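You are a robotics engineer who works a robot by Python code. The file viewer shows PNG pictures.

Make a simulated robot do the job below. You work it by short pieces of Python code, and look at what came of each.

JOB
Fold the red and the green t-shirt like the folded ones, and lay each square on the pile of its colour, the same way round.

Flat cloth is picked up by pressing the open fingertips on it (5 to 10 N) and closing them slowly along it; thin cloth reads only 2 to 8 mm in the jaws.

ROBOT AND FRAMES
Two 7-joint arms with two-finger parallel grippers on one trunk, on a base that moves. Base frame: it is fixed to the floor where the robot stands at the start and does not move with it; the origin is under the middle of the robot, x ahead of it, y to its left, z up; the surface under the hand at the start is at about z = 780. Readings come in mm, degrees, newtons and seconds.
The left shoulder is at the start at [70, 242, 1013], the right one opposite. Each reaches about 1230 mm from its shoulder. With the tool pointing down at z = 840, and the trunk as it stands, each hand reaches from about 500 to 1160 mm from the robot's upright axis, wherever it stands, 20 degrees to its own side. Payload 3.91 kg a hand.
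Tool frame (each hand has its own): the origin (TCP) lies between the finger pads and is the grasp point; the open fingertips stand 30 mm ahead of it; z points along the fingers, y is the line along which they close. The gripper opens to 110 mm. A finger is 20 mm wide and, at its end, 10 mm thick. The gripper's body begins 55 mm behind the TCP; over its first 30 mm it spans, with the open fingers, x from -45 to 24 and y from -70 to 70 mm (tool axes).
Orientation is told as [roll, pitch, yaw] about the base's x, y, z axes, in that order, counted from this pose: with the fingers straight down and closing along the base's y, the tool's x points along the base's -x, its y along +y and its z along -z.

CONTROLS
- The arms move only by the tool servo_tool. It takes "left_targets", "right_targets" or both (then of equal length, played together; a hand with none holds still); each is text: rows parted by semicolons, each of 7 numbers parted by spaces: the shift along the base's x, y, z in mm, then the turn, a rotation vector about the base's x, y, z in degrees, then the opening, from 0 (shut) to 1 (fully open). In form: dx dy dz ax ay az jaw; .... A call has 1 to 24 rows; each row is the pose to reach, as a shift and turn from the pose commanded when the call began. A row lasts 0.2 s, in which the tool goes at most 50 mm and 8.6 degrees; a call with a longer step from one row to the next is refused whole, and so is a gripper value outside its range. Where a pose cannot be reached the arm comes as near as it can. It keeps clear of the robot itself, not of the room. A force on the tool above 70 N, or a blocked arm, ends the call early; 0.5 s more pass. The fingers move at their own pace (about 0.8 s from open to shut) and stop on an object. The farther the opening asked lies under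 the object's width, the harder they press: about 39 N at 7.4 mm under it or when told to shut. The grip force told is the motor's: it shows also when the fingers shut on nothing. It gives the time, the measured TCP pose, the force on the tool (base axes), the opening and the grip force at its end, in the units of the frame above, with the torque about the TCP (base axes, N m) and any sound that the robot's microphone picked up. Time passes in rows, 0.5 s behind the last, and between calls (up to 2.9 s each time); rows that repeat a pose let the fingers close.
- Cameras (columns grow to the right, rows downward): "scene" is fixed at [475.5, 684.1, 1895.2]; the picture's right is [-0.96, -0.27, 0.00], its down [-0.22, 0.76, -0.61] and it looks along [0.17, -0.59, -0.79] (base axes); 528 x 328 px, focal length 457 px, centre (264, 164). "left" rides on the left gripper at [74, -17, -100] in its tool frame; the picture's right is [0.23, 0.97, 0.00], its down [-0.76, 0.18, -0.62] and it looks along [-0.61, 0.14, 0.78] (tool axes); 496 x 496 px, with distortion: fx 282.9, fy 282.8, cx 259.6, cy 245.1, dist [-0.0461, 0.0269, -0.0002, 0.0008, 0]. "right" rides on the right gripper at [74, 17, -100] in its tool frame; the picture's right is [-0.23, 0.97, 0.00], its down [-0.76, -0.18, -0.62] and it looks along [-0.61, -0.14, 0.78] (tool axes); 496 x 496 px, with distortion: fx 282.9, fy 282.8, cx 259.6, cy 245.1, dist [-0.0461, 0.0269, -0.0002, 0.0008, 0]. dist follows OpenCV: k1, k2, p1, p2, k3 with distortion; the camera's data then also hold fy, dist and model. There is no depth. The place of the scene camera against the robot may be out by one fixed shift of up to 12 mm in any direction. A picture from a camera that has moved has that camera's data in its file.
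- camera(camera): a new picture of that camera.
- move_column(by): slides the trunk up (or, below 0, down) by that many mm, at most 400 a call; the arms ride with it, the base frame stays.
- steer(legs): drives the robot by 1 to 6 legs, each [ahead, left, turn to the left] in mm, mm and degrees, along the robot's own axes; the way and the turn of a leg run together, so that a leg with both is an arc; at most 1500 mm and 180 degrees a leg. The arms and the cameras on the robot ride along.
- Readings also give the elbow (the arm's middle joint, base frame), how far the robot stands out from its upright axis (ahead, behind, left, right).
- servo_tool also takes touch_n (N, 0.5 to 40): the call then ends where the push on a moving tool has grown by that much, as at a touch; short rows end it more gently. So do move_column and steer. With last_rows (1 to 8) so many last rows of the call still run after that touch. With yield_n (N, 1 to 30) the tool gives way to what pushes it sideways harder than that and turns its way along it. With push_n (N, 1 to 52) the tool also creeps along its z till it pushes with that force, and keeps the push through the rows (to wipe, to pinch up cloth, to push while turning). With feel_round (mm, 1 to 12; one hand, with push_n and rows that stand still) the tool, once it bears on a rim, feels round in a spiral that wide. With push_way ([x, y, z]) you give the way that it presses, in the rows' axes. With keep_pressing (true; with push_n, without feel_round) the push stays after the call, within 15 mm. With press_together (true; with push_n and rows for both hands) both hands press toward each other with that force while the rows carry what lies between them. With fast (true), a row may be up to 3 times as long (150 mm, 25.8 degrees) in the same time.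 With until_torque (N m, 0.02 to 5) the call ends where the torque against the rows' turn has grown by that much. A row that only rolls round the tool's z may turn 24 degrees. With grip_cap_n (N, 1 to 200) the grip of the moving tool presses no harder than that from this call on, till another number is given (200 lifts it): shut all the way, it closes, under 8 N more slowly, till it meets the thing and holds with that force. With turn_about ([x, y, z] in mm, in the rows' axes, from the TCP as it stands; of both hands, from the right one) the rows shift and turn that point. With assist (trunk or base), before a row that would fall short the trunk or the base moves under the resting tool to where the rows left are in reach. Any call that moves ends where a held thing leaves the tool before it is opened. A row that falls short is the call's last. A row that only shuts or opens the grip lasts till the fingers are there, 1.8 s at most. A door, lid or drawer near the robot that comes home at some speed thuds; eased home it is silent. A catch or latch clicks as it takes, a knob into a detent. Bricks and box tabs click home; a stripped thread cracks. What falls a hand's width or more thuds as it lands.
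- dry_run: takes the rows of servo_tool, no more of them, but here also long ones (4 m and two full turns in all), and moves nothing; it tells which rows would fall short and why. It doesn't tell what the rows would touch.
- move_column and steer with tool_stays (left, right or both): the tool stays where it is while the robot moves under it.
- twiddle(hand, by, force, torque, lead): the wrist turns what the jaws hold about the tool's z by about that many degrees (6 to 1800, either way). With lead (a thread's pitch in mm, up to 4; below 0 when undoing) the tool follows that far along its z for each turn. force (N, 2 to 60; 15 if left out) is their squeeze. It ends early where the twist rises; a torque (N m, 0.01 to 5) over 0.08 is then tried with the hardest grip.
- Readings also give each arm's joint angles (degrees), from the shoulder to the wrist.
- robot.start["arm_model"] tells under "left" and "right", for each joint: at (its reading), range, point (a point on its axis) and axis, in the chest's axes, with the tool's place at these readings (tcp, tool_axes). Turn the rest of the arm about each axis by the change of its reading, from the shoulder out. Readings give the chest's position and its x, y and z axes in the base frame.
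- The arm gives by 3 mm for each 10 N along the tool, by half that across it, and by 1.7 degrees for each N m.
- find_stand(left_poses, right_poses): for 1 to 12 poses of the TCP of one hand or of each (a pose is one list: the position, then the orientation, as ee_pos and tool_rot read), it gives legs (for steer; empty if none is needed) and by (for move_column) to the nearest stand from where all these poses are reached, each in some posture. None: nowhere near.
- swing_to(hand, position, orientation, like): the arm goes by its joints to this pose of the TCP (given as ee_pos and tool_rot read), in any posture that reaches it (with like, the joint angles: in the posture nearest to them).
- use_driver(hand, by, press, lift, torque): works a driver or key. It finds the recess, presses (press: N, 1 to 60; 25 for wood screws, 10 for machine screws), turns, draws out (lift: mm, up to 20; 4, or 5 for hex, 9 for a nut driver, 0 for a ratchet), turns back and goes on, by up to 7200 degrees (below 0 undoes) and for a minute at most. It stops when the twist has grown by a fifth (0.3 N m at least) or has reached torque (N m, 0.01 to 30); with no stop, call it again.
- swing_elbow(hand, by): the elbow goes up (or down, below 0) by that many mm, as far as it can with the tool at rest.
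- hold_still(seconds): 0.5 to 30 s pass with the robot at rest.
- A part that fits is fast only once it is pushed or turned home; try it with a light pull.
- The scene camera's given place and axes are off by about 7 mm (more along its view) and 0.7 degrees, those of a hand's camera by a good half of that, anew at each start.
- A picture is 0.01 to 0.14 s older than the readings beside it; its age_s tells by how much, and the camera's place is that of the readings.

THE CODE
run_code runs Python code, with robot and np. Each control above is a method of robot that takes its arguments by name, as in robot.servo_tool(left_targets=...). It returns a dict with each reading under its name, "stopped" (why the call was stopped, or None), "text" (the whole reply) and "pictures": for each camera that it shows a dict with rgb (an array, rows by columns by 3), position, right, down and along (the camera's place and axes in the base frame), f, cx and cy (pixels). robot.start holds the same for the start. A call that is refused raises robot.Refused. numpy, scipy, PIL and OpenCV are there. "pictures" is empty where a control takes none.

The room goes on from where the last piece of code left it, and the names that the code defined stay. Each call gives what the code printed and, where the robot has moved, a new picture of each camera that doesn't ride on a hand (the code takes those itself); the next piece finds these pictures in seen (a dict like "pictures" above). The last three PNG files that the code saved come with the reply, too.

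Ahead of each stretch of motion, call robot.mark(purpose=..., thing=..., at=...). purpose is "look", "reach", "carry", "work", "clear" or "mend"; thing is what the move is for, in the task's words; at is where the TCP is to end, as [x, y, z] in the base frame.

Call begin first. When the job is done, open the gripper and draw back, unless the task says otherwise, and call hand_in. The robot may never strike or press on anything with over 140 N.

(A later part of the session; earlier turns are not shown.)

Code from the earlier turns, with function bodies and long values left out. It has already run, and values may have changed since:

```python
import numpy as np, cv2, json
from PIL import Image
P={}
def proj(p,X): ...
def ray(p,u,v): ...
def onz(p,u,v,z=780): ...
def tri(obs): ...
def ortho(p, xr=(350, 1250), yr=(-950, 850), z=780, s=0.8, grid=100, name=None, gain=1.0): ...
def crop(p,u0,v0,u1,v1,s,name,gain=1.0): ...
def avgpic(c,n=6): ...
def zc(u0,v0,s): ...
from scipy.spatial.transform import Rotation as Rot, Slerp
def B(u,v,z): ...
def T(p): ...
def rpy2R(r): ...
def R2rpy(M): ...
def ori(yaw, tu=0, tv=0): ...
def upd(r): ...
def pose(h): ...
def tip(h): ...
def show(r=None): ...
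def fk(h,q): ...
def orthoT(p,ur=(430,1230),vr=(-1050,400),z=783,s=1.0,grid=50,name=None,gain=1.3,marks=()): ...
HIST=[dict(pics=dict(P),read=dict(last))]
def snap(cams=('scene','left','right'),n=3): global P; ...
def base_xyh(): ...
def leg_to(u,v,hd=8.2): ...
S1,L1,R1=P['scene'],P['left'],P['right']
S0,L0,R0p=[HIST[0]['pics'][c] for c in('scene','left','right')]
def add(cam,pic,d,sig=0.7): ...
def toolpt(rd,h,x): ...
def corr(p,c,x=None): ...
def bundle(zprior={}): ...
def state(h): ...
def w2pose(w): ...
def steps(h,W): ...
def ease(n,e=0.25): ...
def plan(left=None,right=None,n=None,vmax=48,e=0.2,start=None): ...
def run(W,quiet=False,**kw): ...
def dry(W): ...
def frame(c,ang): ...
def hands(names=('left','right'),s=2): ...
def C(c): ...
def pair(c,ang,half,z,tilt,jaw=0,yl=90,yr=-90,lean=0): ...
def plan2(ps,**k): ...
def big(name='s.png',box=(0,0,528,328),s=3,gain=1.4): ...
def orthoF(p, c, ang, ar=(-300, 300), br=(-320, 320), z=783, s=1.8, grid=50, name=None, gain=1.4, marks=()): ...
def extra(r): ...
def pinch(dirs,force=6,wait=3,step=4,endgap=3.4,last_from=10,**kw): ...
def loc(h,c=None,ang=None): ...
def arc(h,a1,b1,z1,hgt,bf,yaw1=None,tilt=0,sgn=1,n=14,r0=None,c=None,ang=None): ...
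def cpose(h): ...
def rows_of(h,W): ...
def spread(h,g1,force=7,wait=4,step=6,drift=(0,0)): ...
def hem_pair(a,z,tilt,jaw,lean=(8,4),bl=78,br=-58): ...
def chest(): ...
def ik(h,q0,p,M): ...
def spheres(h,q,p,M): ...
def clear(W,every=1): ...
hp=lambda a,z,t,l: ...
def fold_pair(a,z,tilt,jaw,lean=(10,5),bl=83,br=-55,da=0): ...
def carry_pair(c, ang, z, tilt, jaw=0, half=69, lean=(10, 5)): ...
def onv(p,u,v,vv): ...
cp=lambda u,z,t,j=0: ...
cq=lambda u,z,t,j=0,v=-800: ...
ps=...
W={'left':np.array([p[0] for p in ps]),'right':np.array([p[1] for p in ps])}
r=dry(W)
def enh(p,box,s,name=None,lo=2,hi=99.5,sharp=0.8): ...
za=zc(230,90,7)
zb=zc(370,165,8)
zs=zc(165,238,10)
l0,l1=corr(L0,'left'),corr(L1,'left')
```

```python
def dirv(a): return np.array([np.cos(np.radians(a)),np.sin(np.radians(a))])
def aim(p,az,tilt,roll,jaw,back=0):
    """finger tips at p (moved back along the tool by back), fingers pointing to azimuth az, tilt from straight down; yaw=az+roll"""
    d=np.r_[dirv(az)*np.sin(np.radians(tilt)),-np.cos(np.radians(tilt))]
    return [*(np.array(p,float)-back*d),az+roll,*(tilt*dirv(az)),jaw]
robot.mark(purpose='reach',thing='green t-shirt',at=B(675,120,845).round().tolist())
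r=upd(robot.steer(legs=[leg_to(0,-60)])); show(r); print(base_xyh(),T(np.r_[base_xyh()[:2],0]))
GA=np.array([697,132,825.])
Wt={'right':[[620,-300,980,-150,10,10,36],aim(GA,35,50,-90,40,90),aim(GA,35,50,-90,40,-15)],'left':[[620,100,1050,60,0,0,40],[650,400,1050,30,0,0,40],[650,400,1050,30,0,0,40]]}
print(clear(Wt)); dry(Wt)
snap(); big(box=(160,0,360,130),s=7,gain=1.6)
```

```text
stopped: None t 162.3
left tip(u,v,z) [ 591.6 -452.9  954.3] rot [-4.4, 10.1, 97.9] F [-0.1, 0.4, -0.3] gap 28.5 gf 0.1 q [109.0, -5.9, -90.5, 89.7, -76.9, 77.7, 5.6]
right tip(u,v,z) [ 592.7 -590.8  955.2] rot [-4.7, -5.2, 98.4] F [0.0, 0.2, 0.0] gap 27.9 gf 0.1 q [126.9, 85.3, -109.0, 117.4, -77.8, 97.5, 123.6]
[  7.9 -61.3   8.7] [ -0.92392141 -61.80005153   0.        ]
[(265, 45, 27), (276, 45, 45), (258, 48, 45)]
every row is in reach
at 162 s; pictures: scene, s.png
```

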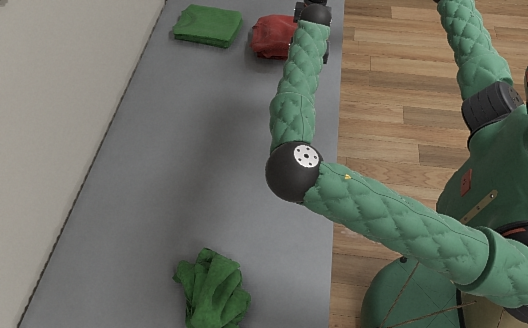

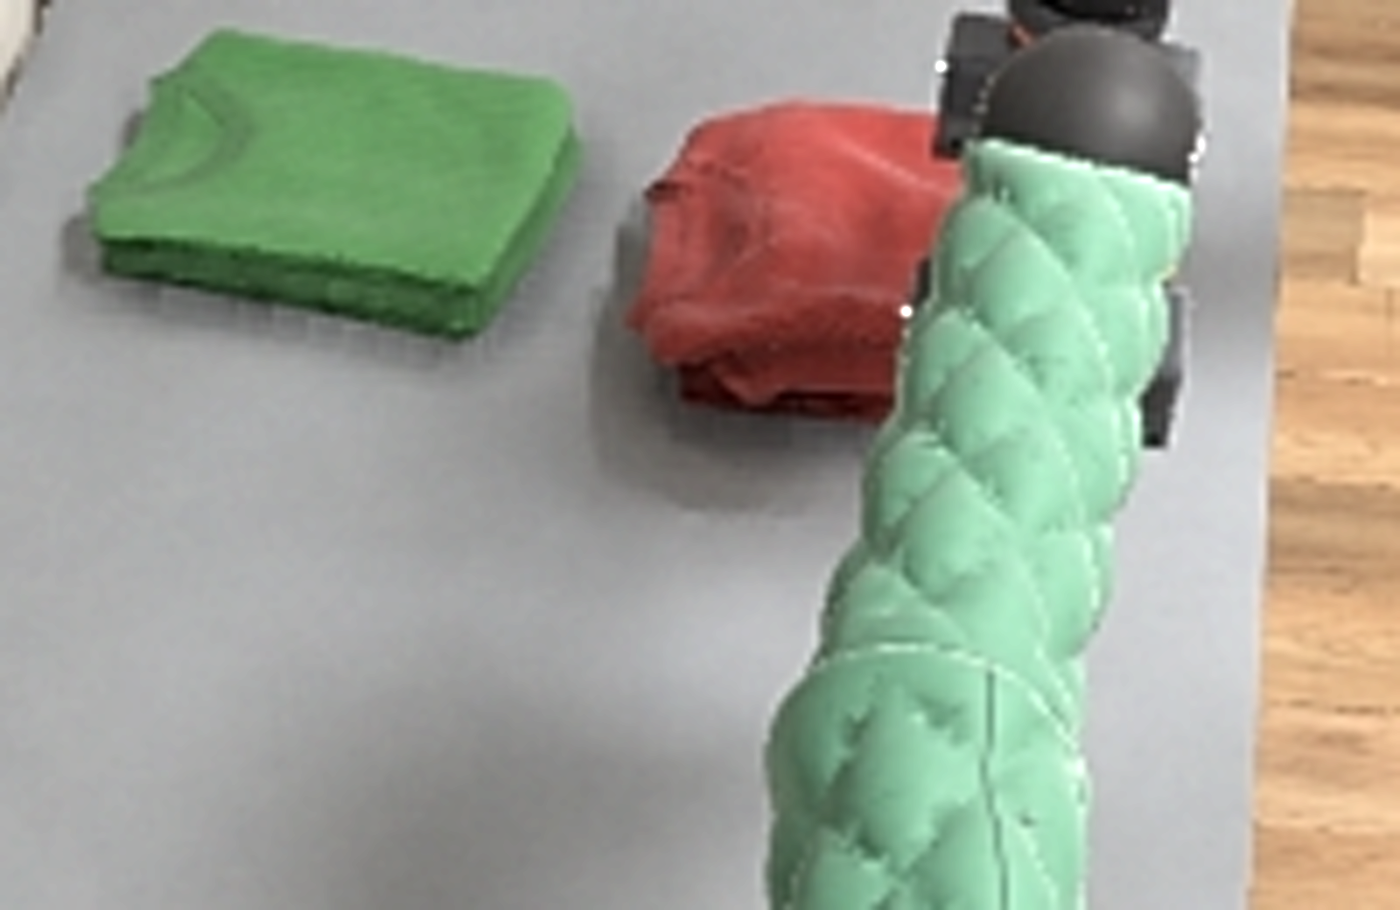

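```python
W=plan(right=[[610,-380,975,-215,5,5,36],[610,-80,950,-110,25,18,40],aim(GA,35,50,-90,40,85)],left=[[610,-150,1000,85,3,-12,36],[600,230,1030,75,8,-25,40],[590,370,1010,70,12,-35,40]],n=22)
print([steps(h,W[h]) for h in W],clear(W,2)); r=dry(W)
if 'every row' in r['text']:
    run(W,fast=True); hands(); big(box=(160,0,360,130),s=7,gain=1.6)
    enh(P['right'],(60,0,440,330),4,'a.png')
```

```text
[(np.float64(64.58266186723455), np.float64(2.3887429352805607)), (np.float64(44.438740577999546), np.float64(11.932469965622987))] [(19, 45, 44), (51, 45, 44), (78, 45, 25), (109, 45, 25), (151, 45, 27), (194, 45, 27), (234, 45, 45), (236, 45, 45), (243, 45, 45), (245, 48, 45), (243, 48, 45)]
every row is in reach
stopped: None t 167.8
left tip(u,v,z) [ 590.4  369.4 1009.9] rot [-25.4, 27.8, 71.6] F [0.3, 0.0, 0.2] gap 40.3 gf 0.0 q [98.8, 87.1, -77.6, 119.1, -57.2, 78.1, -75.6]
right tip(u,v,z) [644.1  93.5 879. ] rot [49.6, 0.0, -46.9] F [0.1, 0.2, 0.2] gap 38.8 gf 0.1 q [110.9, 22.9, -108.1, 128.2, -134.5, 59.7, 0.3]
  > left joints allow a turn about the tool's z of: [90.0, -240.0]
  > right joints allow a turn about the tool's z of: [240.0, -240.0]
at 168 s; pictures: scene, hands.png, s.png, a.png
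```

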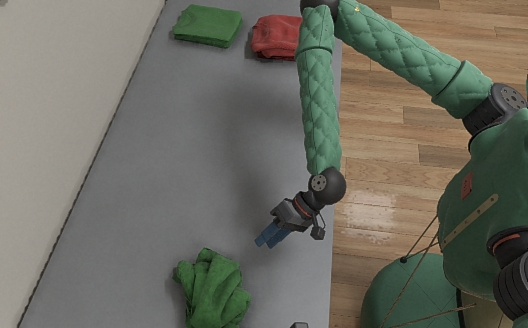

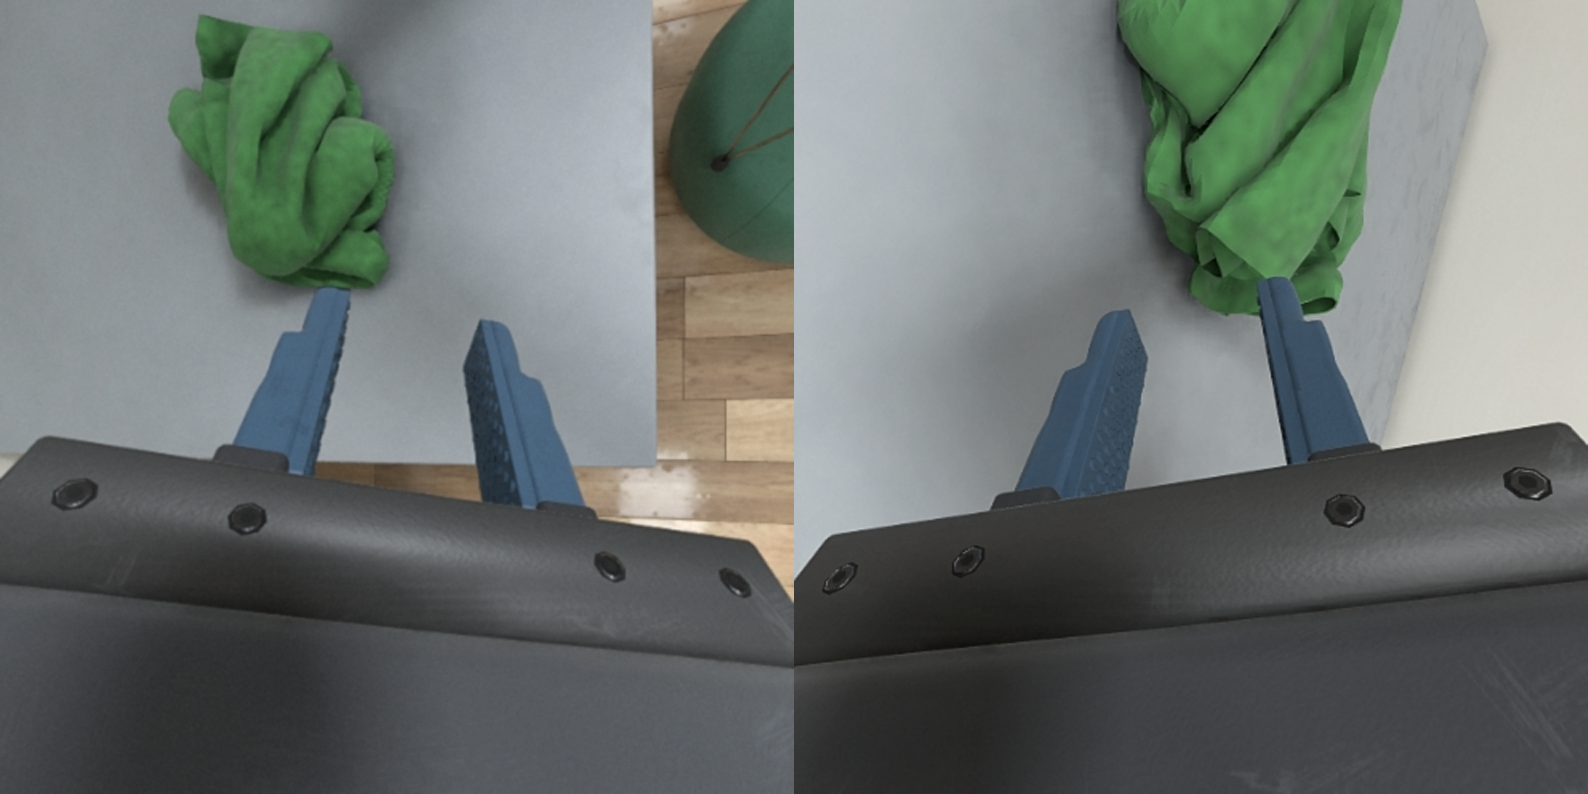

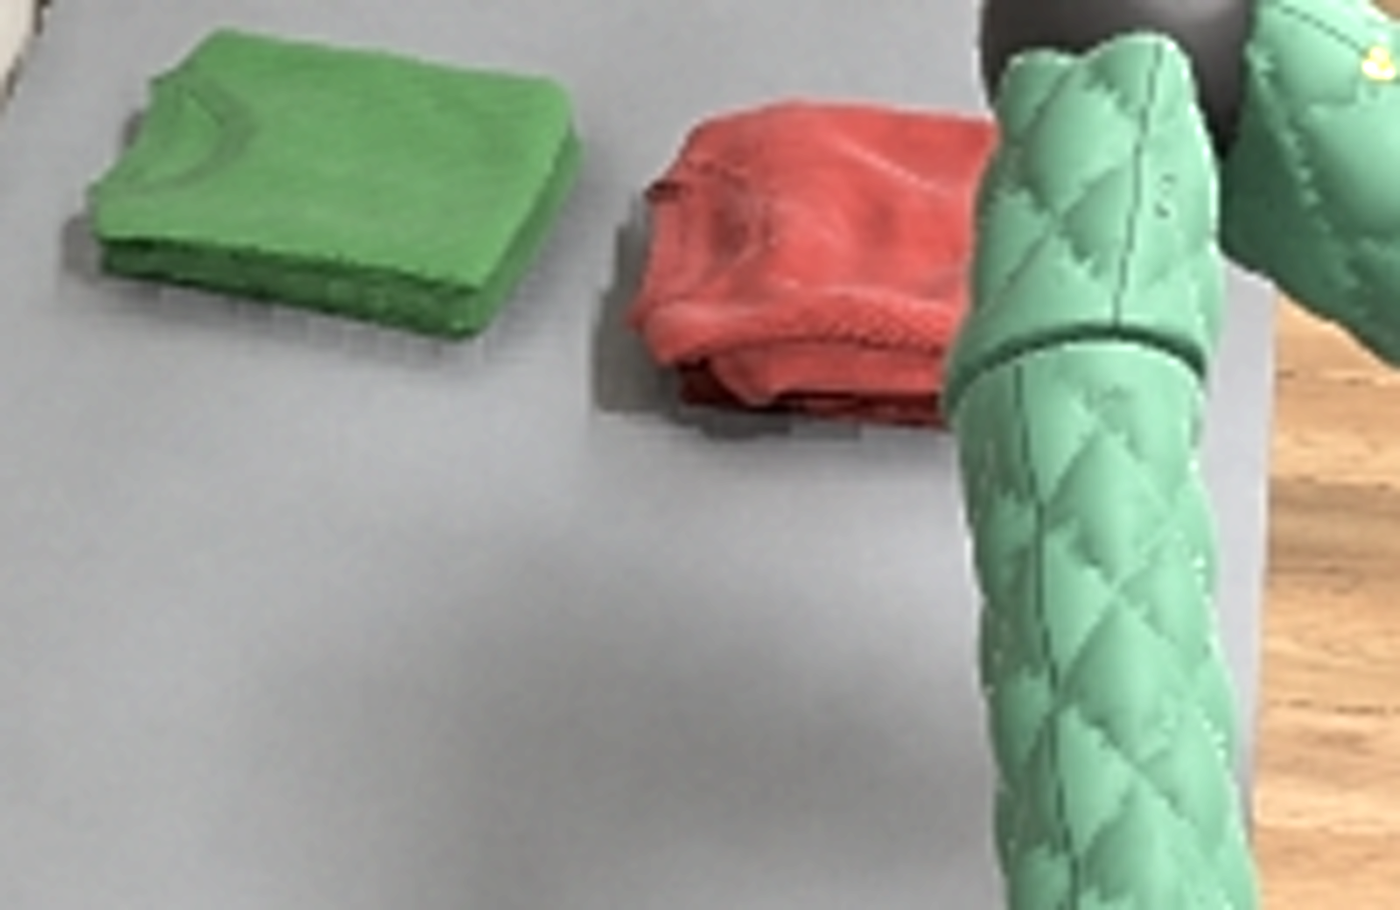

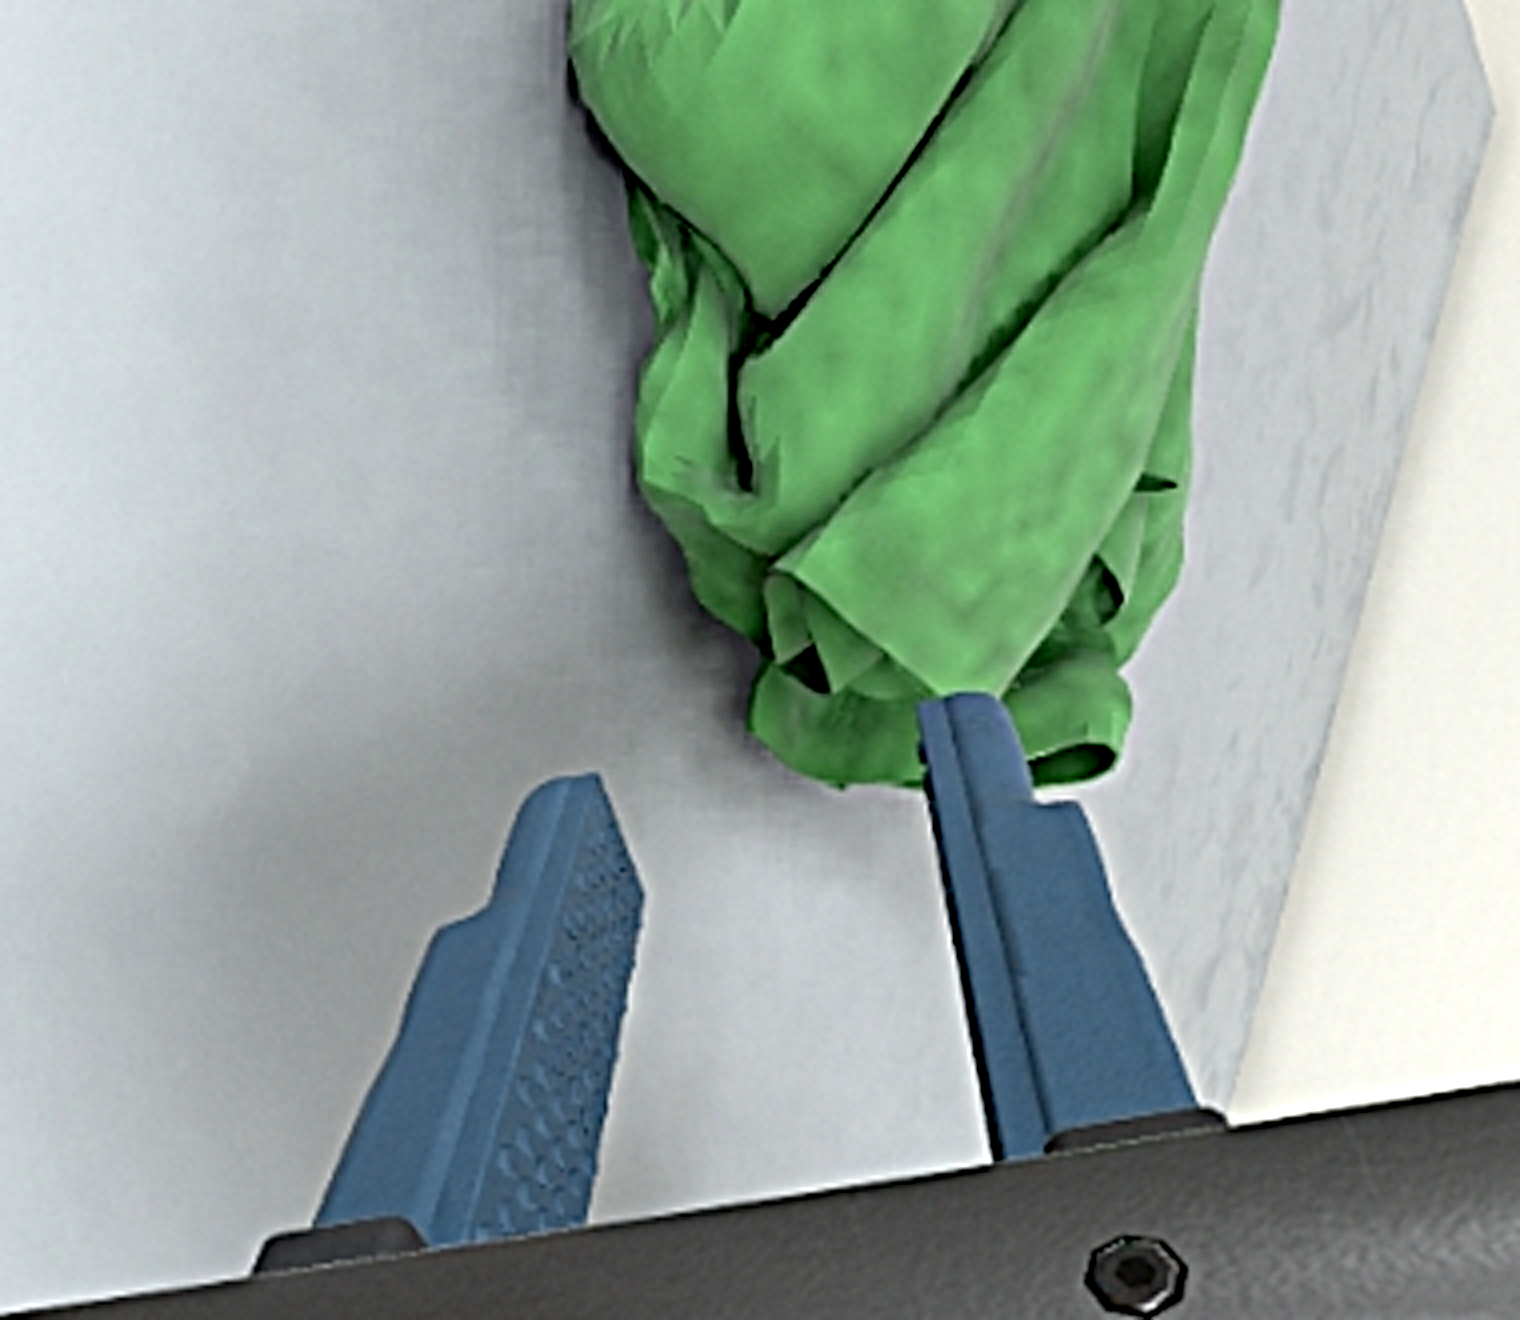

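```python
snap(n=8)
enh(P['right'],(230,100,360,210),11,'a.png',sharp=0.5); enh(P['left'],(90,0,260,190),7,'b.png')
```

```text
at 168 s; pictures: a.png, b.png
```

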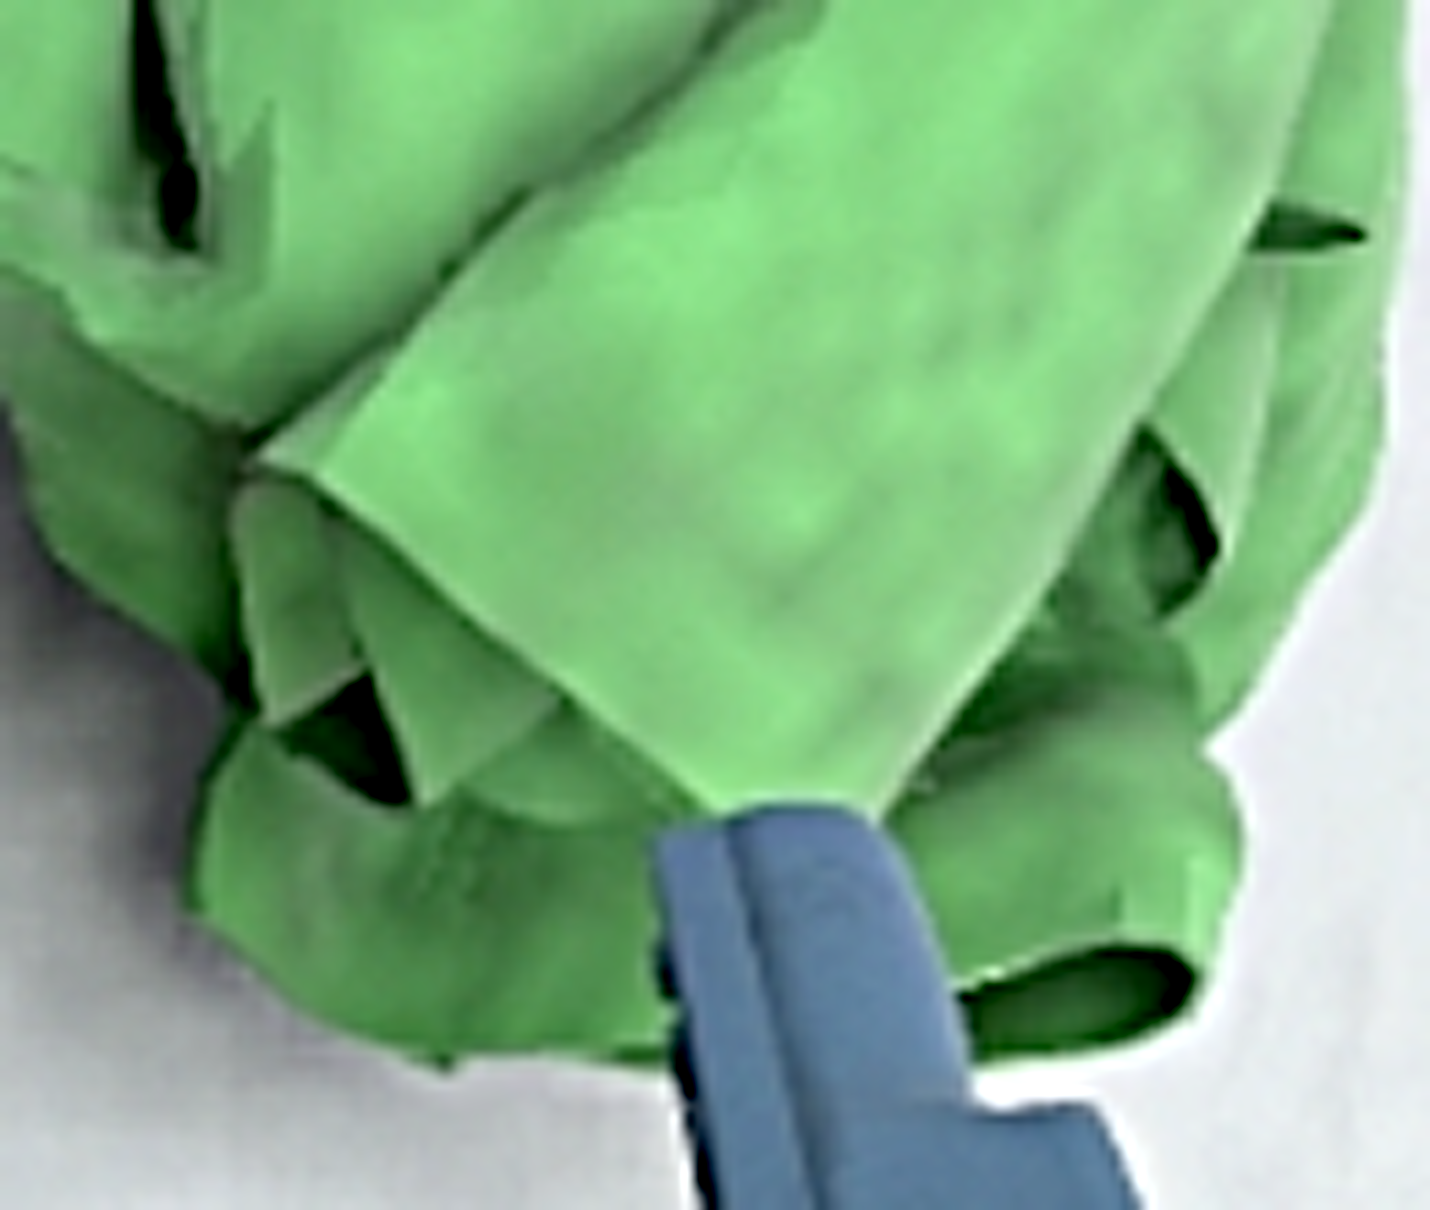

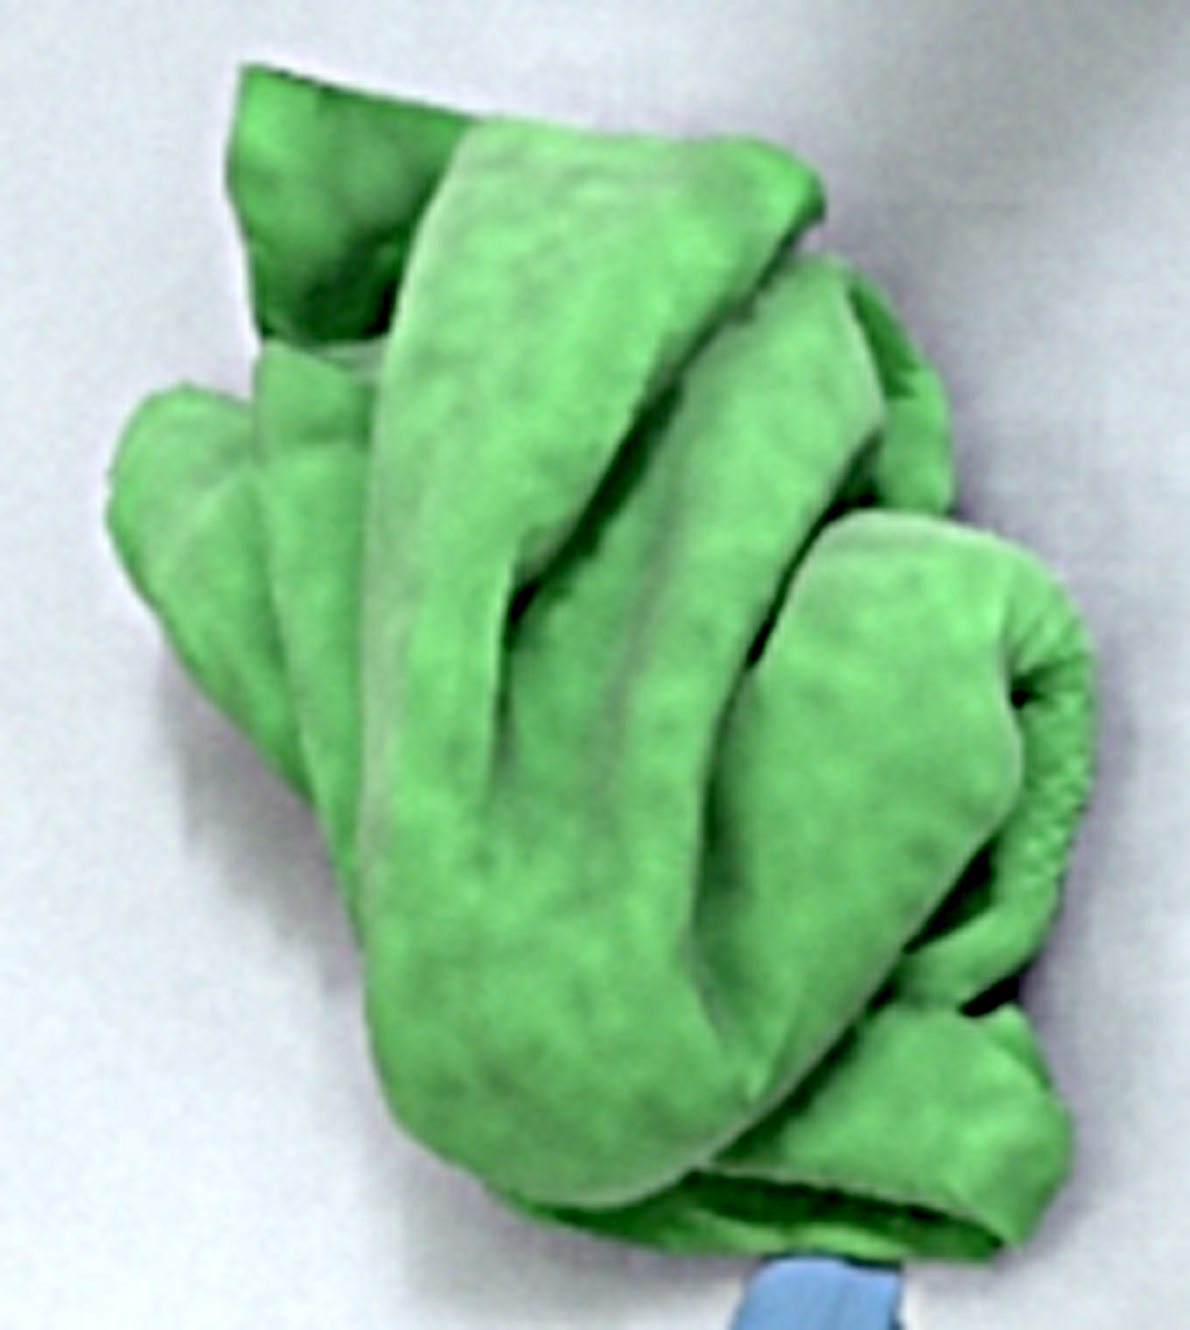

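```python
robot.mark(purpose='reach',thing='sleeve of the green t-shirt',at=B(780,103,865).round().tolist())
W=plan(right=[[700,92,905,-30,22,12,38],[778,98,900,-4,6,8,36]],vmax=30)
print(len(W['right']),clear(W,3)); r=dry(W)
if 'every row' in r['text']:
    run(W); hands(); snap(n=6); enh(P['right'],(100,0,460,300),4,'a.png')
```

```text
10 [(238, 48, 45), (218, 48, 45), (227, 48, 45), (253, 48, 45)]
every row is in reach
stopped: None t 170.9
left tip(u,v,z) [ 589.9  369.3 1010. ] rot [-25.4, 27.8, 71.6] F [0.0, -0.2, -0.5] gap 40.3 gf 0.0 q [98.9, 87.2, -77.6, 119.3, -57.3, 78.0, -75.5]
right tip(u,v,z) [777.7  98.8 899.9] rot [9.0, -5.1, 3.8] F [-0.1, -0.1, 0.1] gap 35.6 gf 0.0 q [112.1, 14.3, -106.5, 91.9, -72.1, 69.0, -102.3]
  > right joints allow a turn about the tool's z of: [300.0, -70.0]
at 171 s; pictures: scene, hands.png, a.png
```

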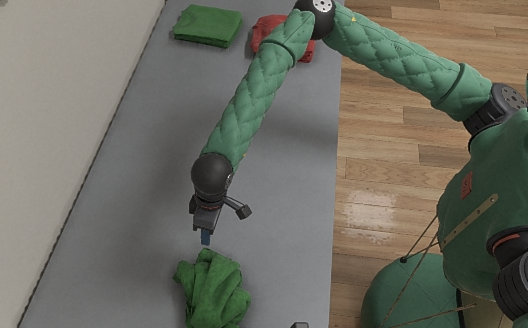

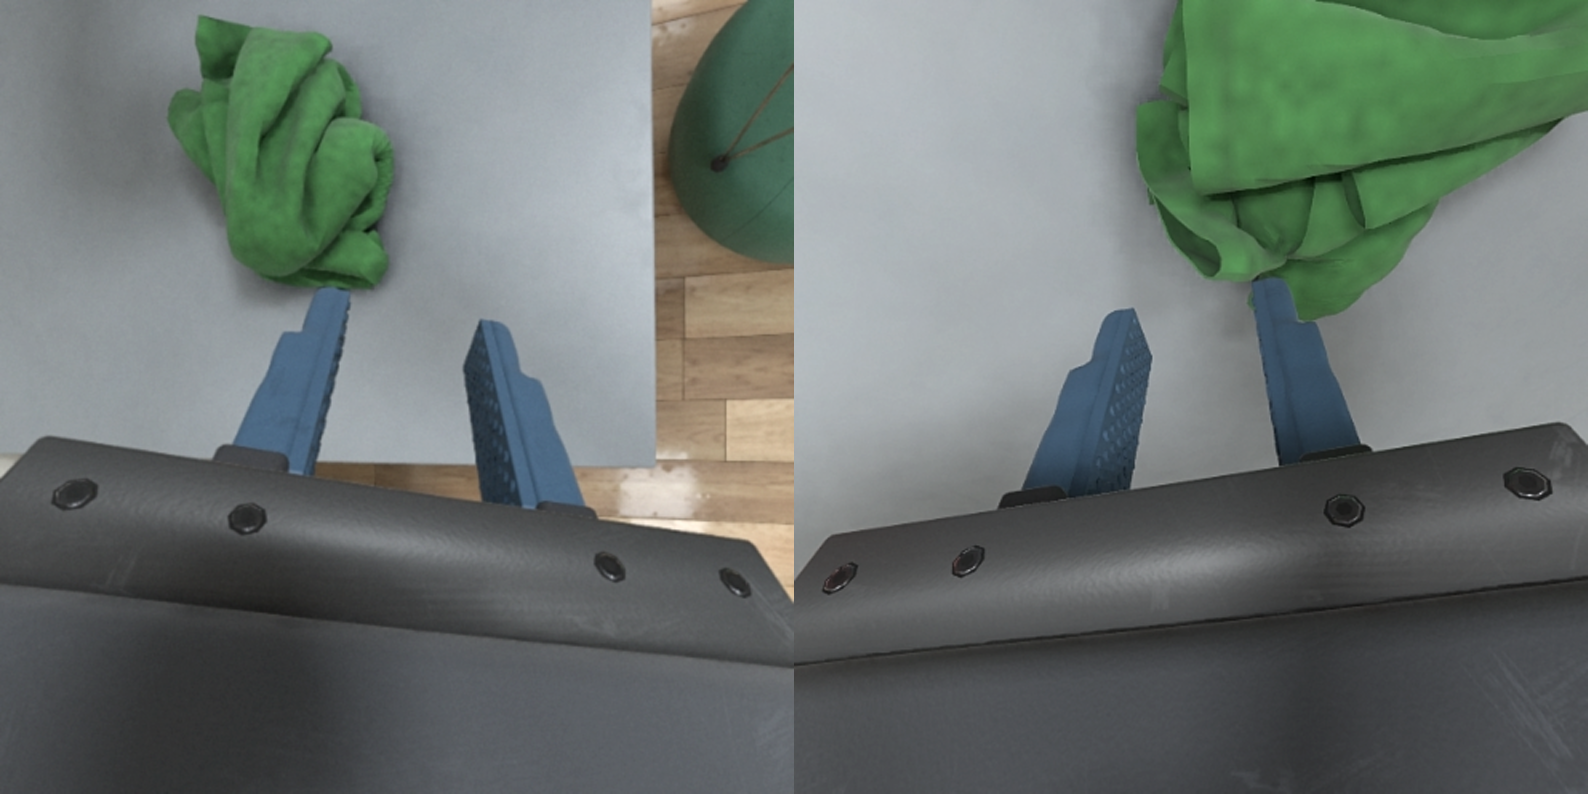

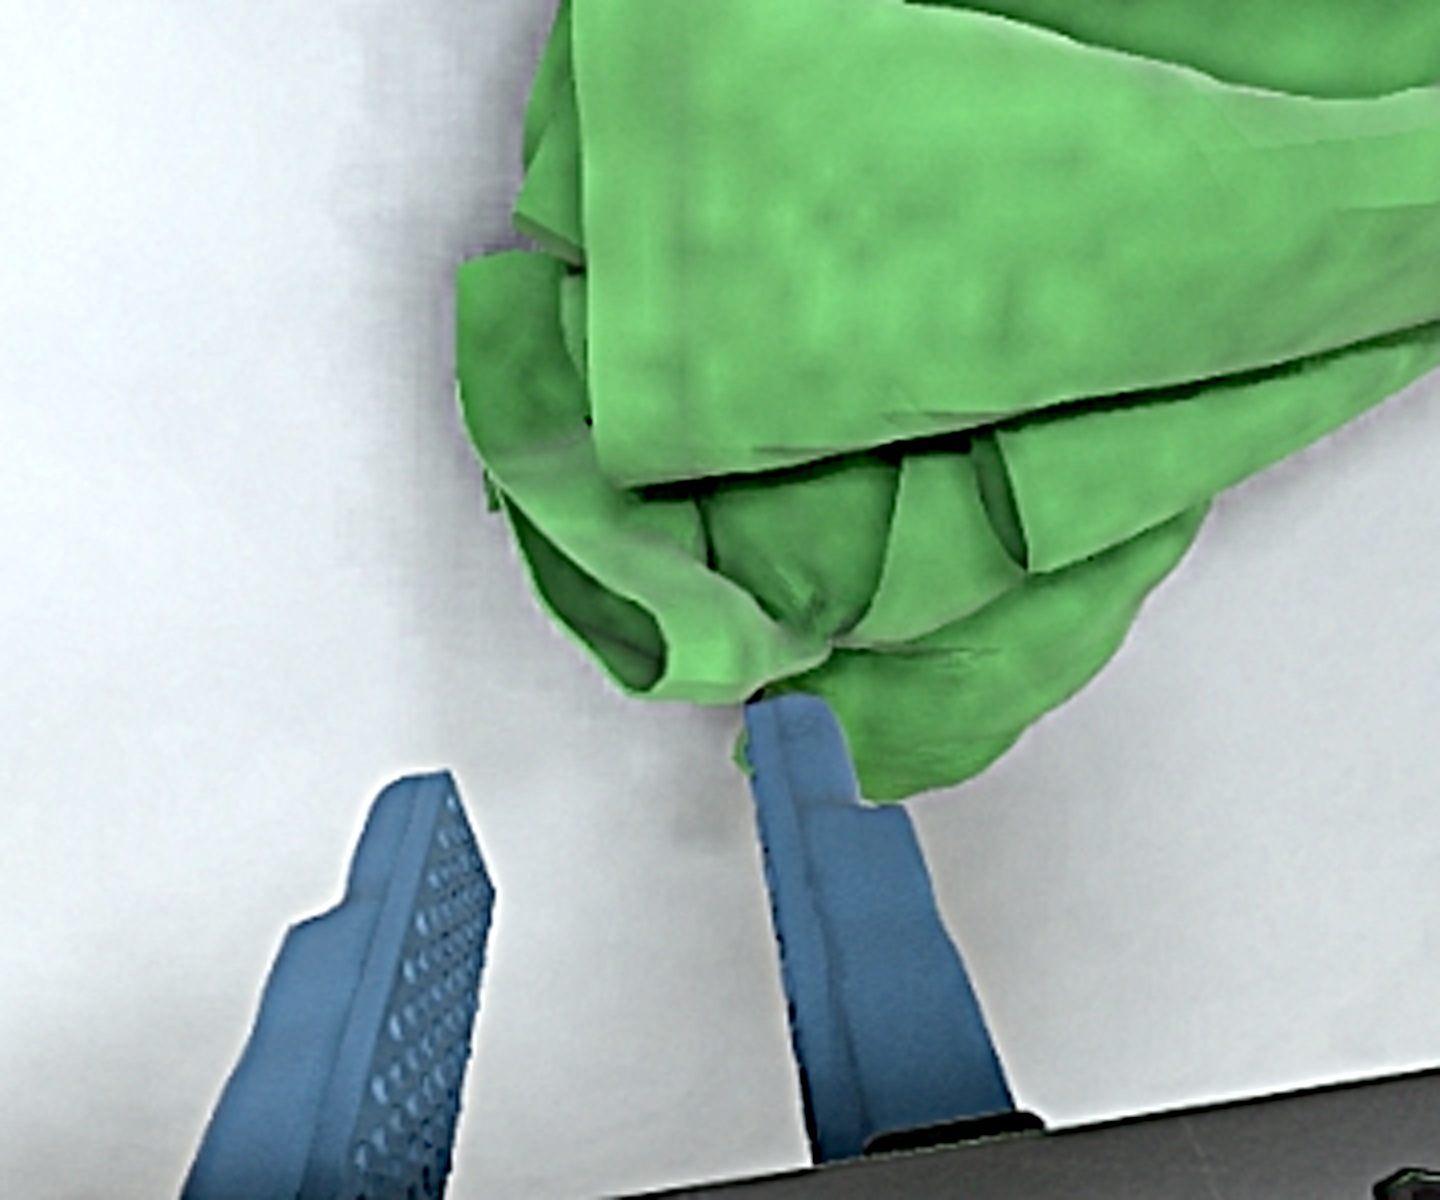

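```python
Ra=corr(HIST[-3]['pics']['right'],'right'); print(Ra['position'],C('right')['position'])
ra=zc(230,100,11); rb=zc(100,0,4); lb=zc(90,0,7)
for n,o in (('rim end',[(Ra,*ra(1198,990)),(C('right'),*rb(650,696)),(C('left'),*lb(244,64))]),
            ('base',[(Ra,*ra(1205,750)),(C('right'),*rb(828,648))]),
            ('meet',[(Ra,*ra(445,1070)),(C('right'),*rb(495,505))]),
            ('bend',[(Ra,*ra(195,910)),(C('right'),*rb(458,262))]),
            ('B',[(l0,*za(178,705)),(C('right'),*rb(618,487))])):
    X,e=tri(o); print(n,T(X).round(),np.round(e,1))
```

```text
[515.64519737 177.63105862 975.36352097] [ 674.69469312  202.42019384 1020.21837387]
rim end [792. 109. 854.] [0.3 0.7 0.4]
base [796. 135. 848.] [5.1 5.1]
meet [777.  91. 786.] [1.6 1.6]
bend [734. 102. 789.] [0.7 0.7]
B [767. 114. 827.] [1.2 1.2]
at 171 s; pictures: none, as the robot has not moved
```

```python
def pose_dn(p,d,n,jaw,yaw_near,back=0):
    """tips at p, fingers along d, closing along +-n; yaw chosen nearest to yaw_near"""
    d=np.array(d,float);d/=np.linalg.norm(d); n=np.array(n,float); n=n-d*(n@d); n/=np.linalg.norm(n)
    a=np.degrees(np.arccos(-d[2])); hn=np.hypot(d[0],d[1]); tu,tv=(a*d[0]/hn,a*d[1]/hn) if hn>1e-6 else(0,0)
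    y=Rot.from_rotvec(np.radians([tv,-tu,0])).as_matrix().T@n; yaw=np.degrees(np.arctan2(y[1],y[0]))-90
    yaw+=180*round((yaw_near-yaw)/180)
    return [*(np.array(p,float)-back*d),yaw,tu,tv,jaw]
d=np.array([-0.21,0.565,-0.80]); n=np.array([0.874,-0.245,-0.405]); Tc=np.array([791.5,109,853.5])
g=pose_dn(Tc+26*d,d,n,28,-90); print(np.round(g,1))
W=plan(right=[pose_dn(Tc+26*d,d,n,30,-90,68),pose_dn(Tc+26*d,d,n,28,-90,36),g],vmax=16)
print(len(W['right']),clear(W,3)); r=dry(W)
if 'every row' in r['text']:
    run(W); hands(); enh(P['right'],(100,0,460,330),4,'a.png')
```

```text
[ 786.   123.7  832.7 -112.   -12.9   34.7   28. ]
34 [(254, 48, 45), (255, 48, 45), (269, 48, 45), (296, 48, 45), (326, 48, 45), (347, 48, 26), (348, 48, 26), (349, 48, 26), (349, 48, 26), (333, 48, 26), (323, 48, 26), (318, 48, 26)]
Traceback (most recent call last):
  File "code69", line 12, in <module>
    print(len(W['right']),clear(W,3)); r=dry(W)
                                         ~~~^^^
  File "code10", line 59, in dry
    r=robot.dry_run(**{h+'_targets':rows_of(h,np.array(w,float)) for h,w in W.items()}); print(r['text']); return r
Refused: the rows must be a list of 1 to 24 entries
at 171 s; pictures: none, as the robot has not moved
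```

```python
def dry(W):
    N=len(next(iter(W.values()))); idx=np.unique(np.linspace(0,N-1,min(N,24)).round().astype(int))
    r=robot.dry_run(**{h+'_targets':rows_of(h,np.array(w,float)[idx]) for h,w in W.items()}); print(r['text']); return r
def ok(W): return 'every row' in dry(W)['text']
W0=plan(right=[pose_dn(Tc+26*d,d,n,28,-90,62)],n=10)
W1=plan(right=[g],start={'right':W0['right'][-1]},n=6)
W={'right':np.vstack([W0['right'],W1['right']])}; print(steps('right',W['right']))
if ok(W):
    run(W,fast=True); hands(); enh(P['right'],(100,0,460,330),4,'a.png')
```

```text
(np.float64(12.07870640950713), np.float64(13.465247943723371))
every row is in reach
stopped: None t 174.8
left tip(u,v,z) [ 589.9  369.2 1010. ] rot [-25.4, 27.8, 71.6] F [0.0, 0.0, -0.2] gap 40.3 gf 0.0 q [98.9, 87.2, -77.5, 119.3, -57.2, 78.1, -75.5]
right tip(u,v,z) [785.4 123.7 833.4] rot [-27.5, 26.3, -110.3] F [0.0, 0.1, 0.2] gap 26.7 gf 0.1 q [104.7, 17.2, -110.6, 85.9, -41.0, 52.5, -19.1]
  > right joints allow a turn about the tool's z of: [230.0, -160.0]
at 175 s; pictures: scene, hands.png, a.png
```

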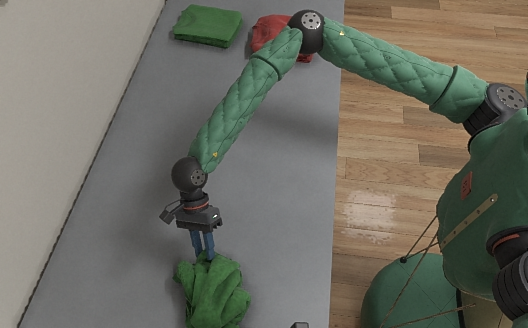

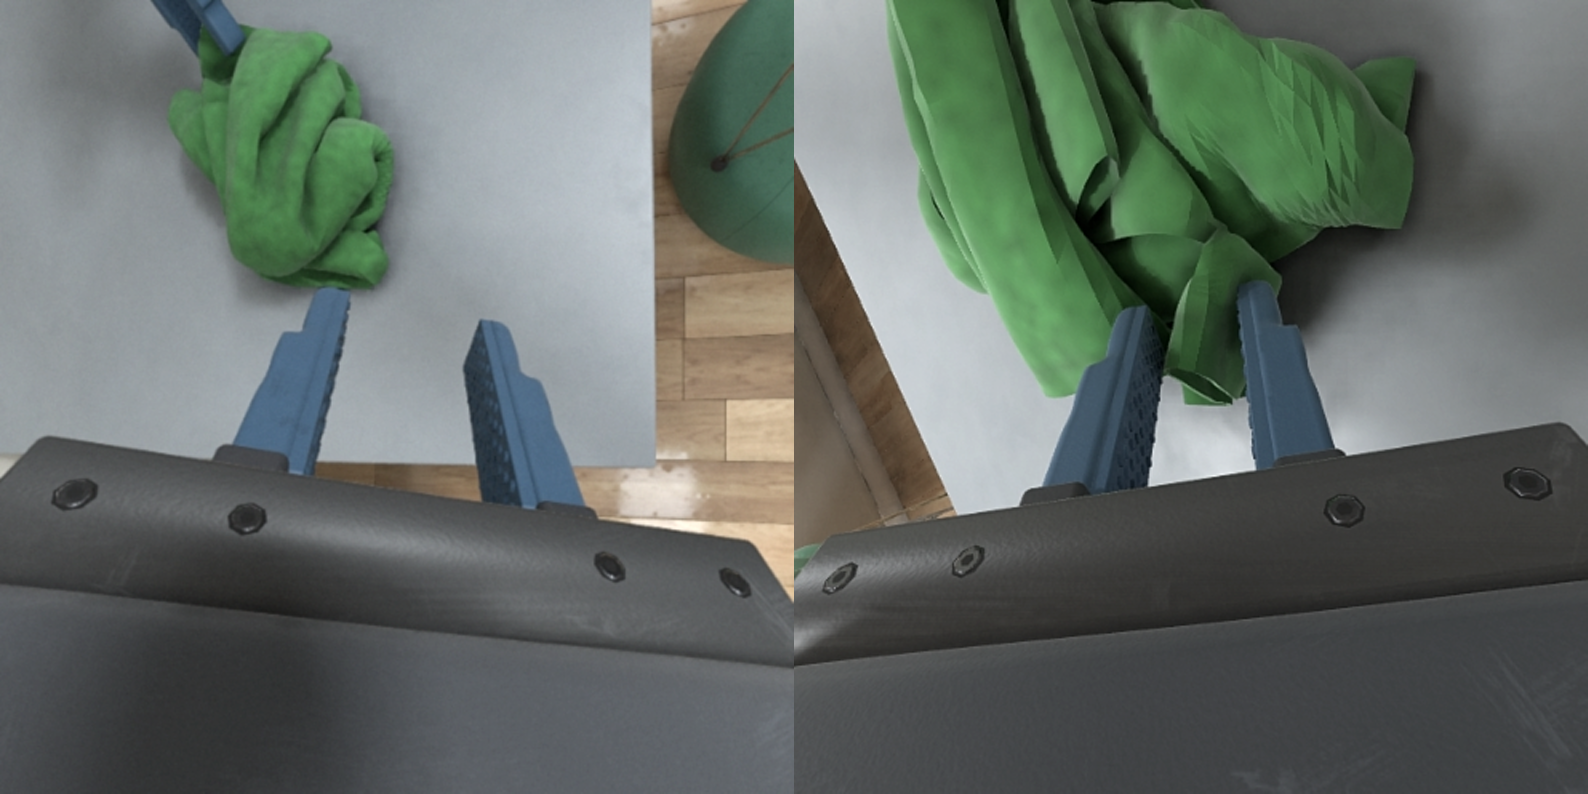

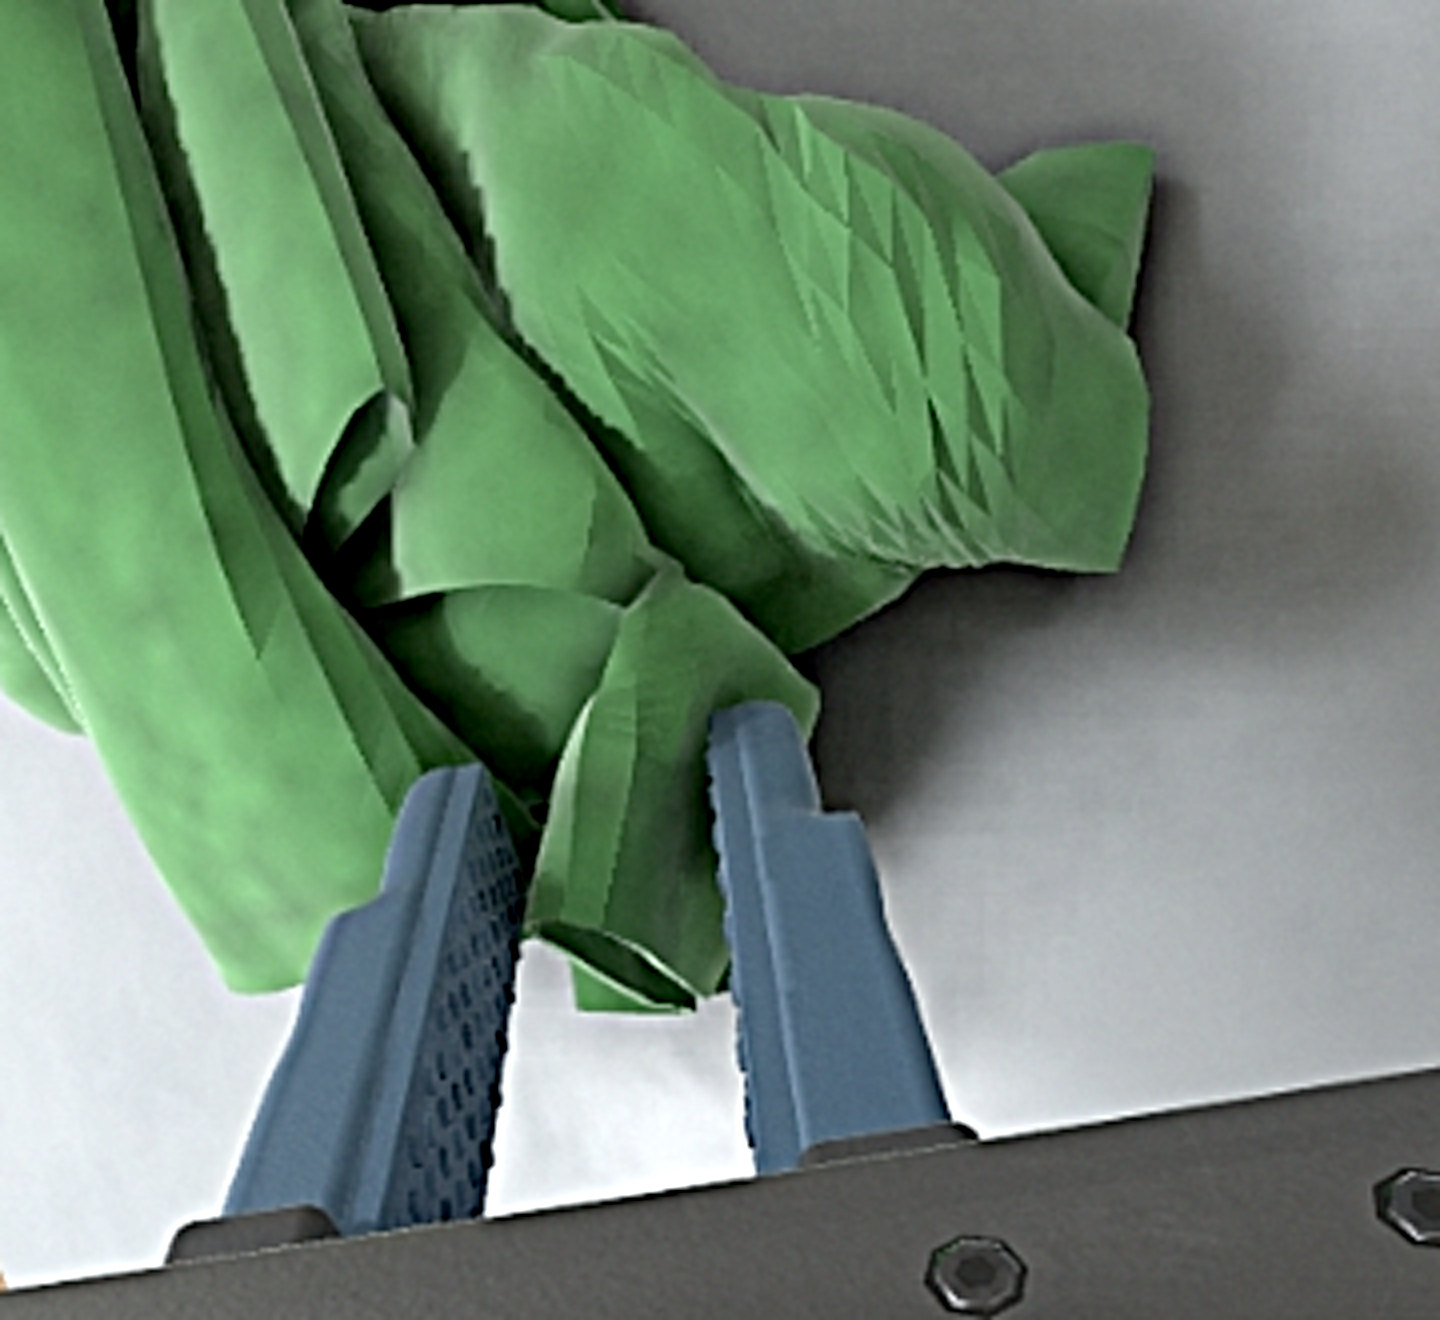

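```python
print(state('right'),state('left'))
```

```text
[ 785.37274834  123.71179712  833.44420473 -111.9561226   -13.43610361
   34.82439262   28.        ] [ 589.90775101  369.18178304 1010.02780357   69.78426017   11.98014484
  -34.9627327    40.        ]
at 175 s; pictures: none, as the robot has not moved
```

```python
hands()
big('scene',(0,0,528,328),2.5,1.2)
orthoT(C('scene'),ur=(450,1200),vr=(-700,470),z=800,s=1.0,name='o.png');
```

```text
Traceback (most recent call last):
  File "code72", line 2, in <module>
    big('scene',(0,0,528,328),2.5,1.2)
    ~~~^^^^^^^^^^^^^^^^^^^^^^^^^^^^^^^
  File "code18", line 4, in big
    def big(name='s.png',box=(0,0,528,328),s=3,gain=1.4): crop(P['scene'],*box,s,name,gain)
                                                          ~~~~^^^^^^^^^^^^^^^^^^^^^^^^^^^^^
  File "code3", line 6, in crop
    Image.fromarray(im).save(name)
    ~~~~~~~~~~~~~~~~~~~~~~~~^^^^^^
ValueError: unknown file extension:
at 175 s; pictures: hands.png
```

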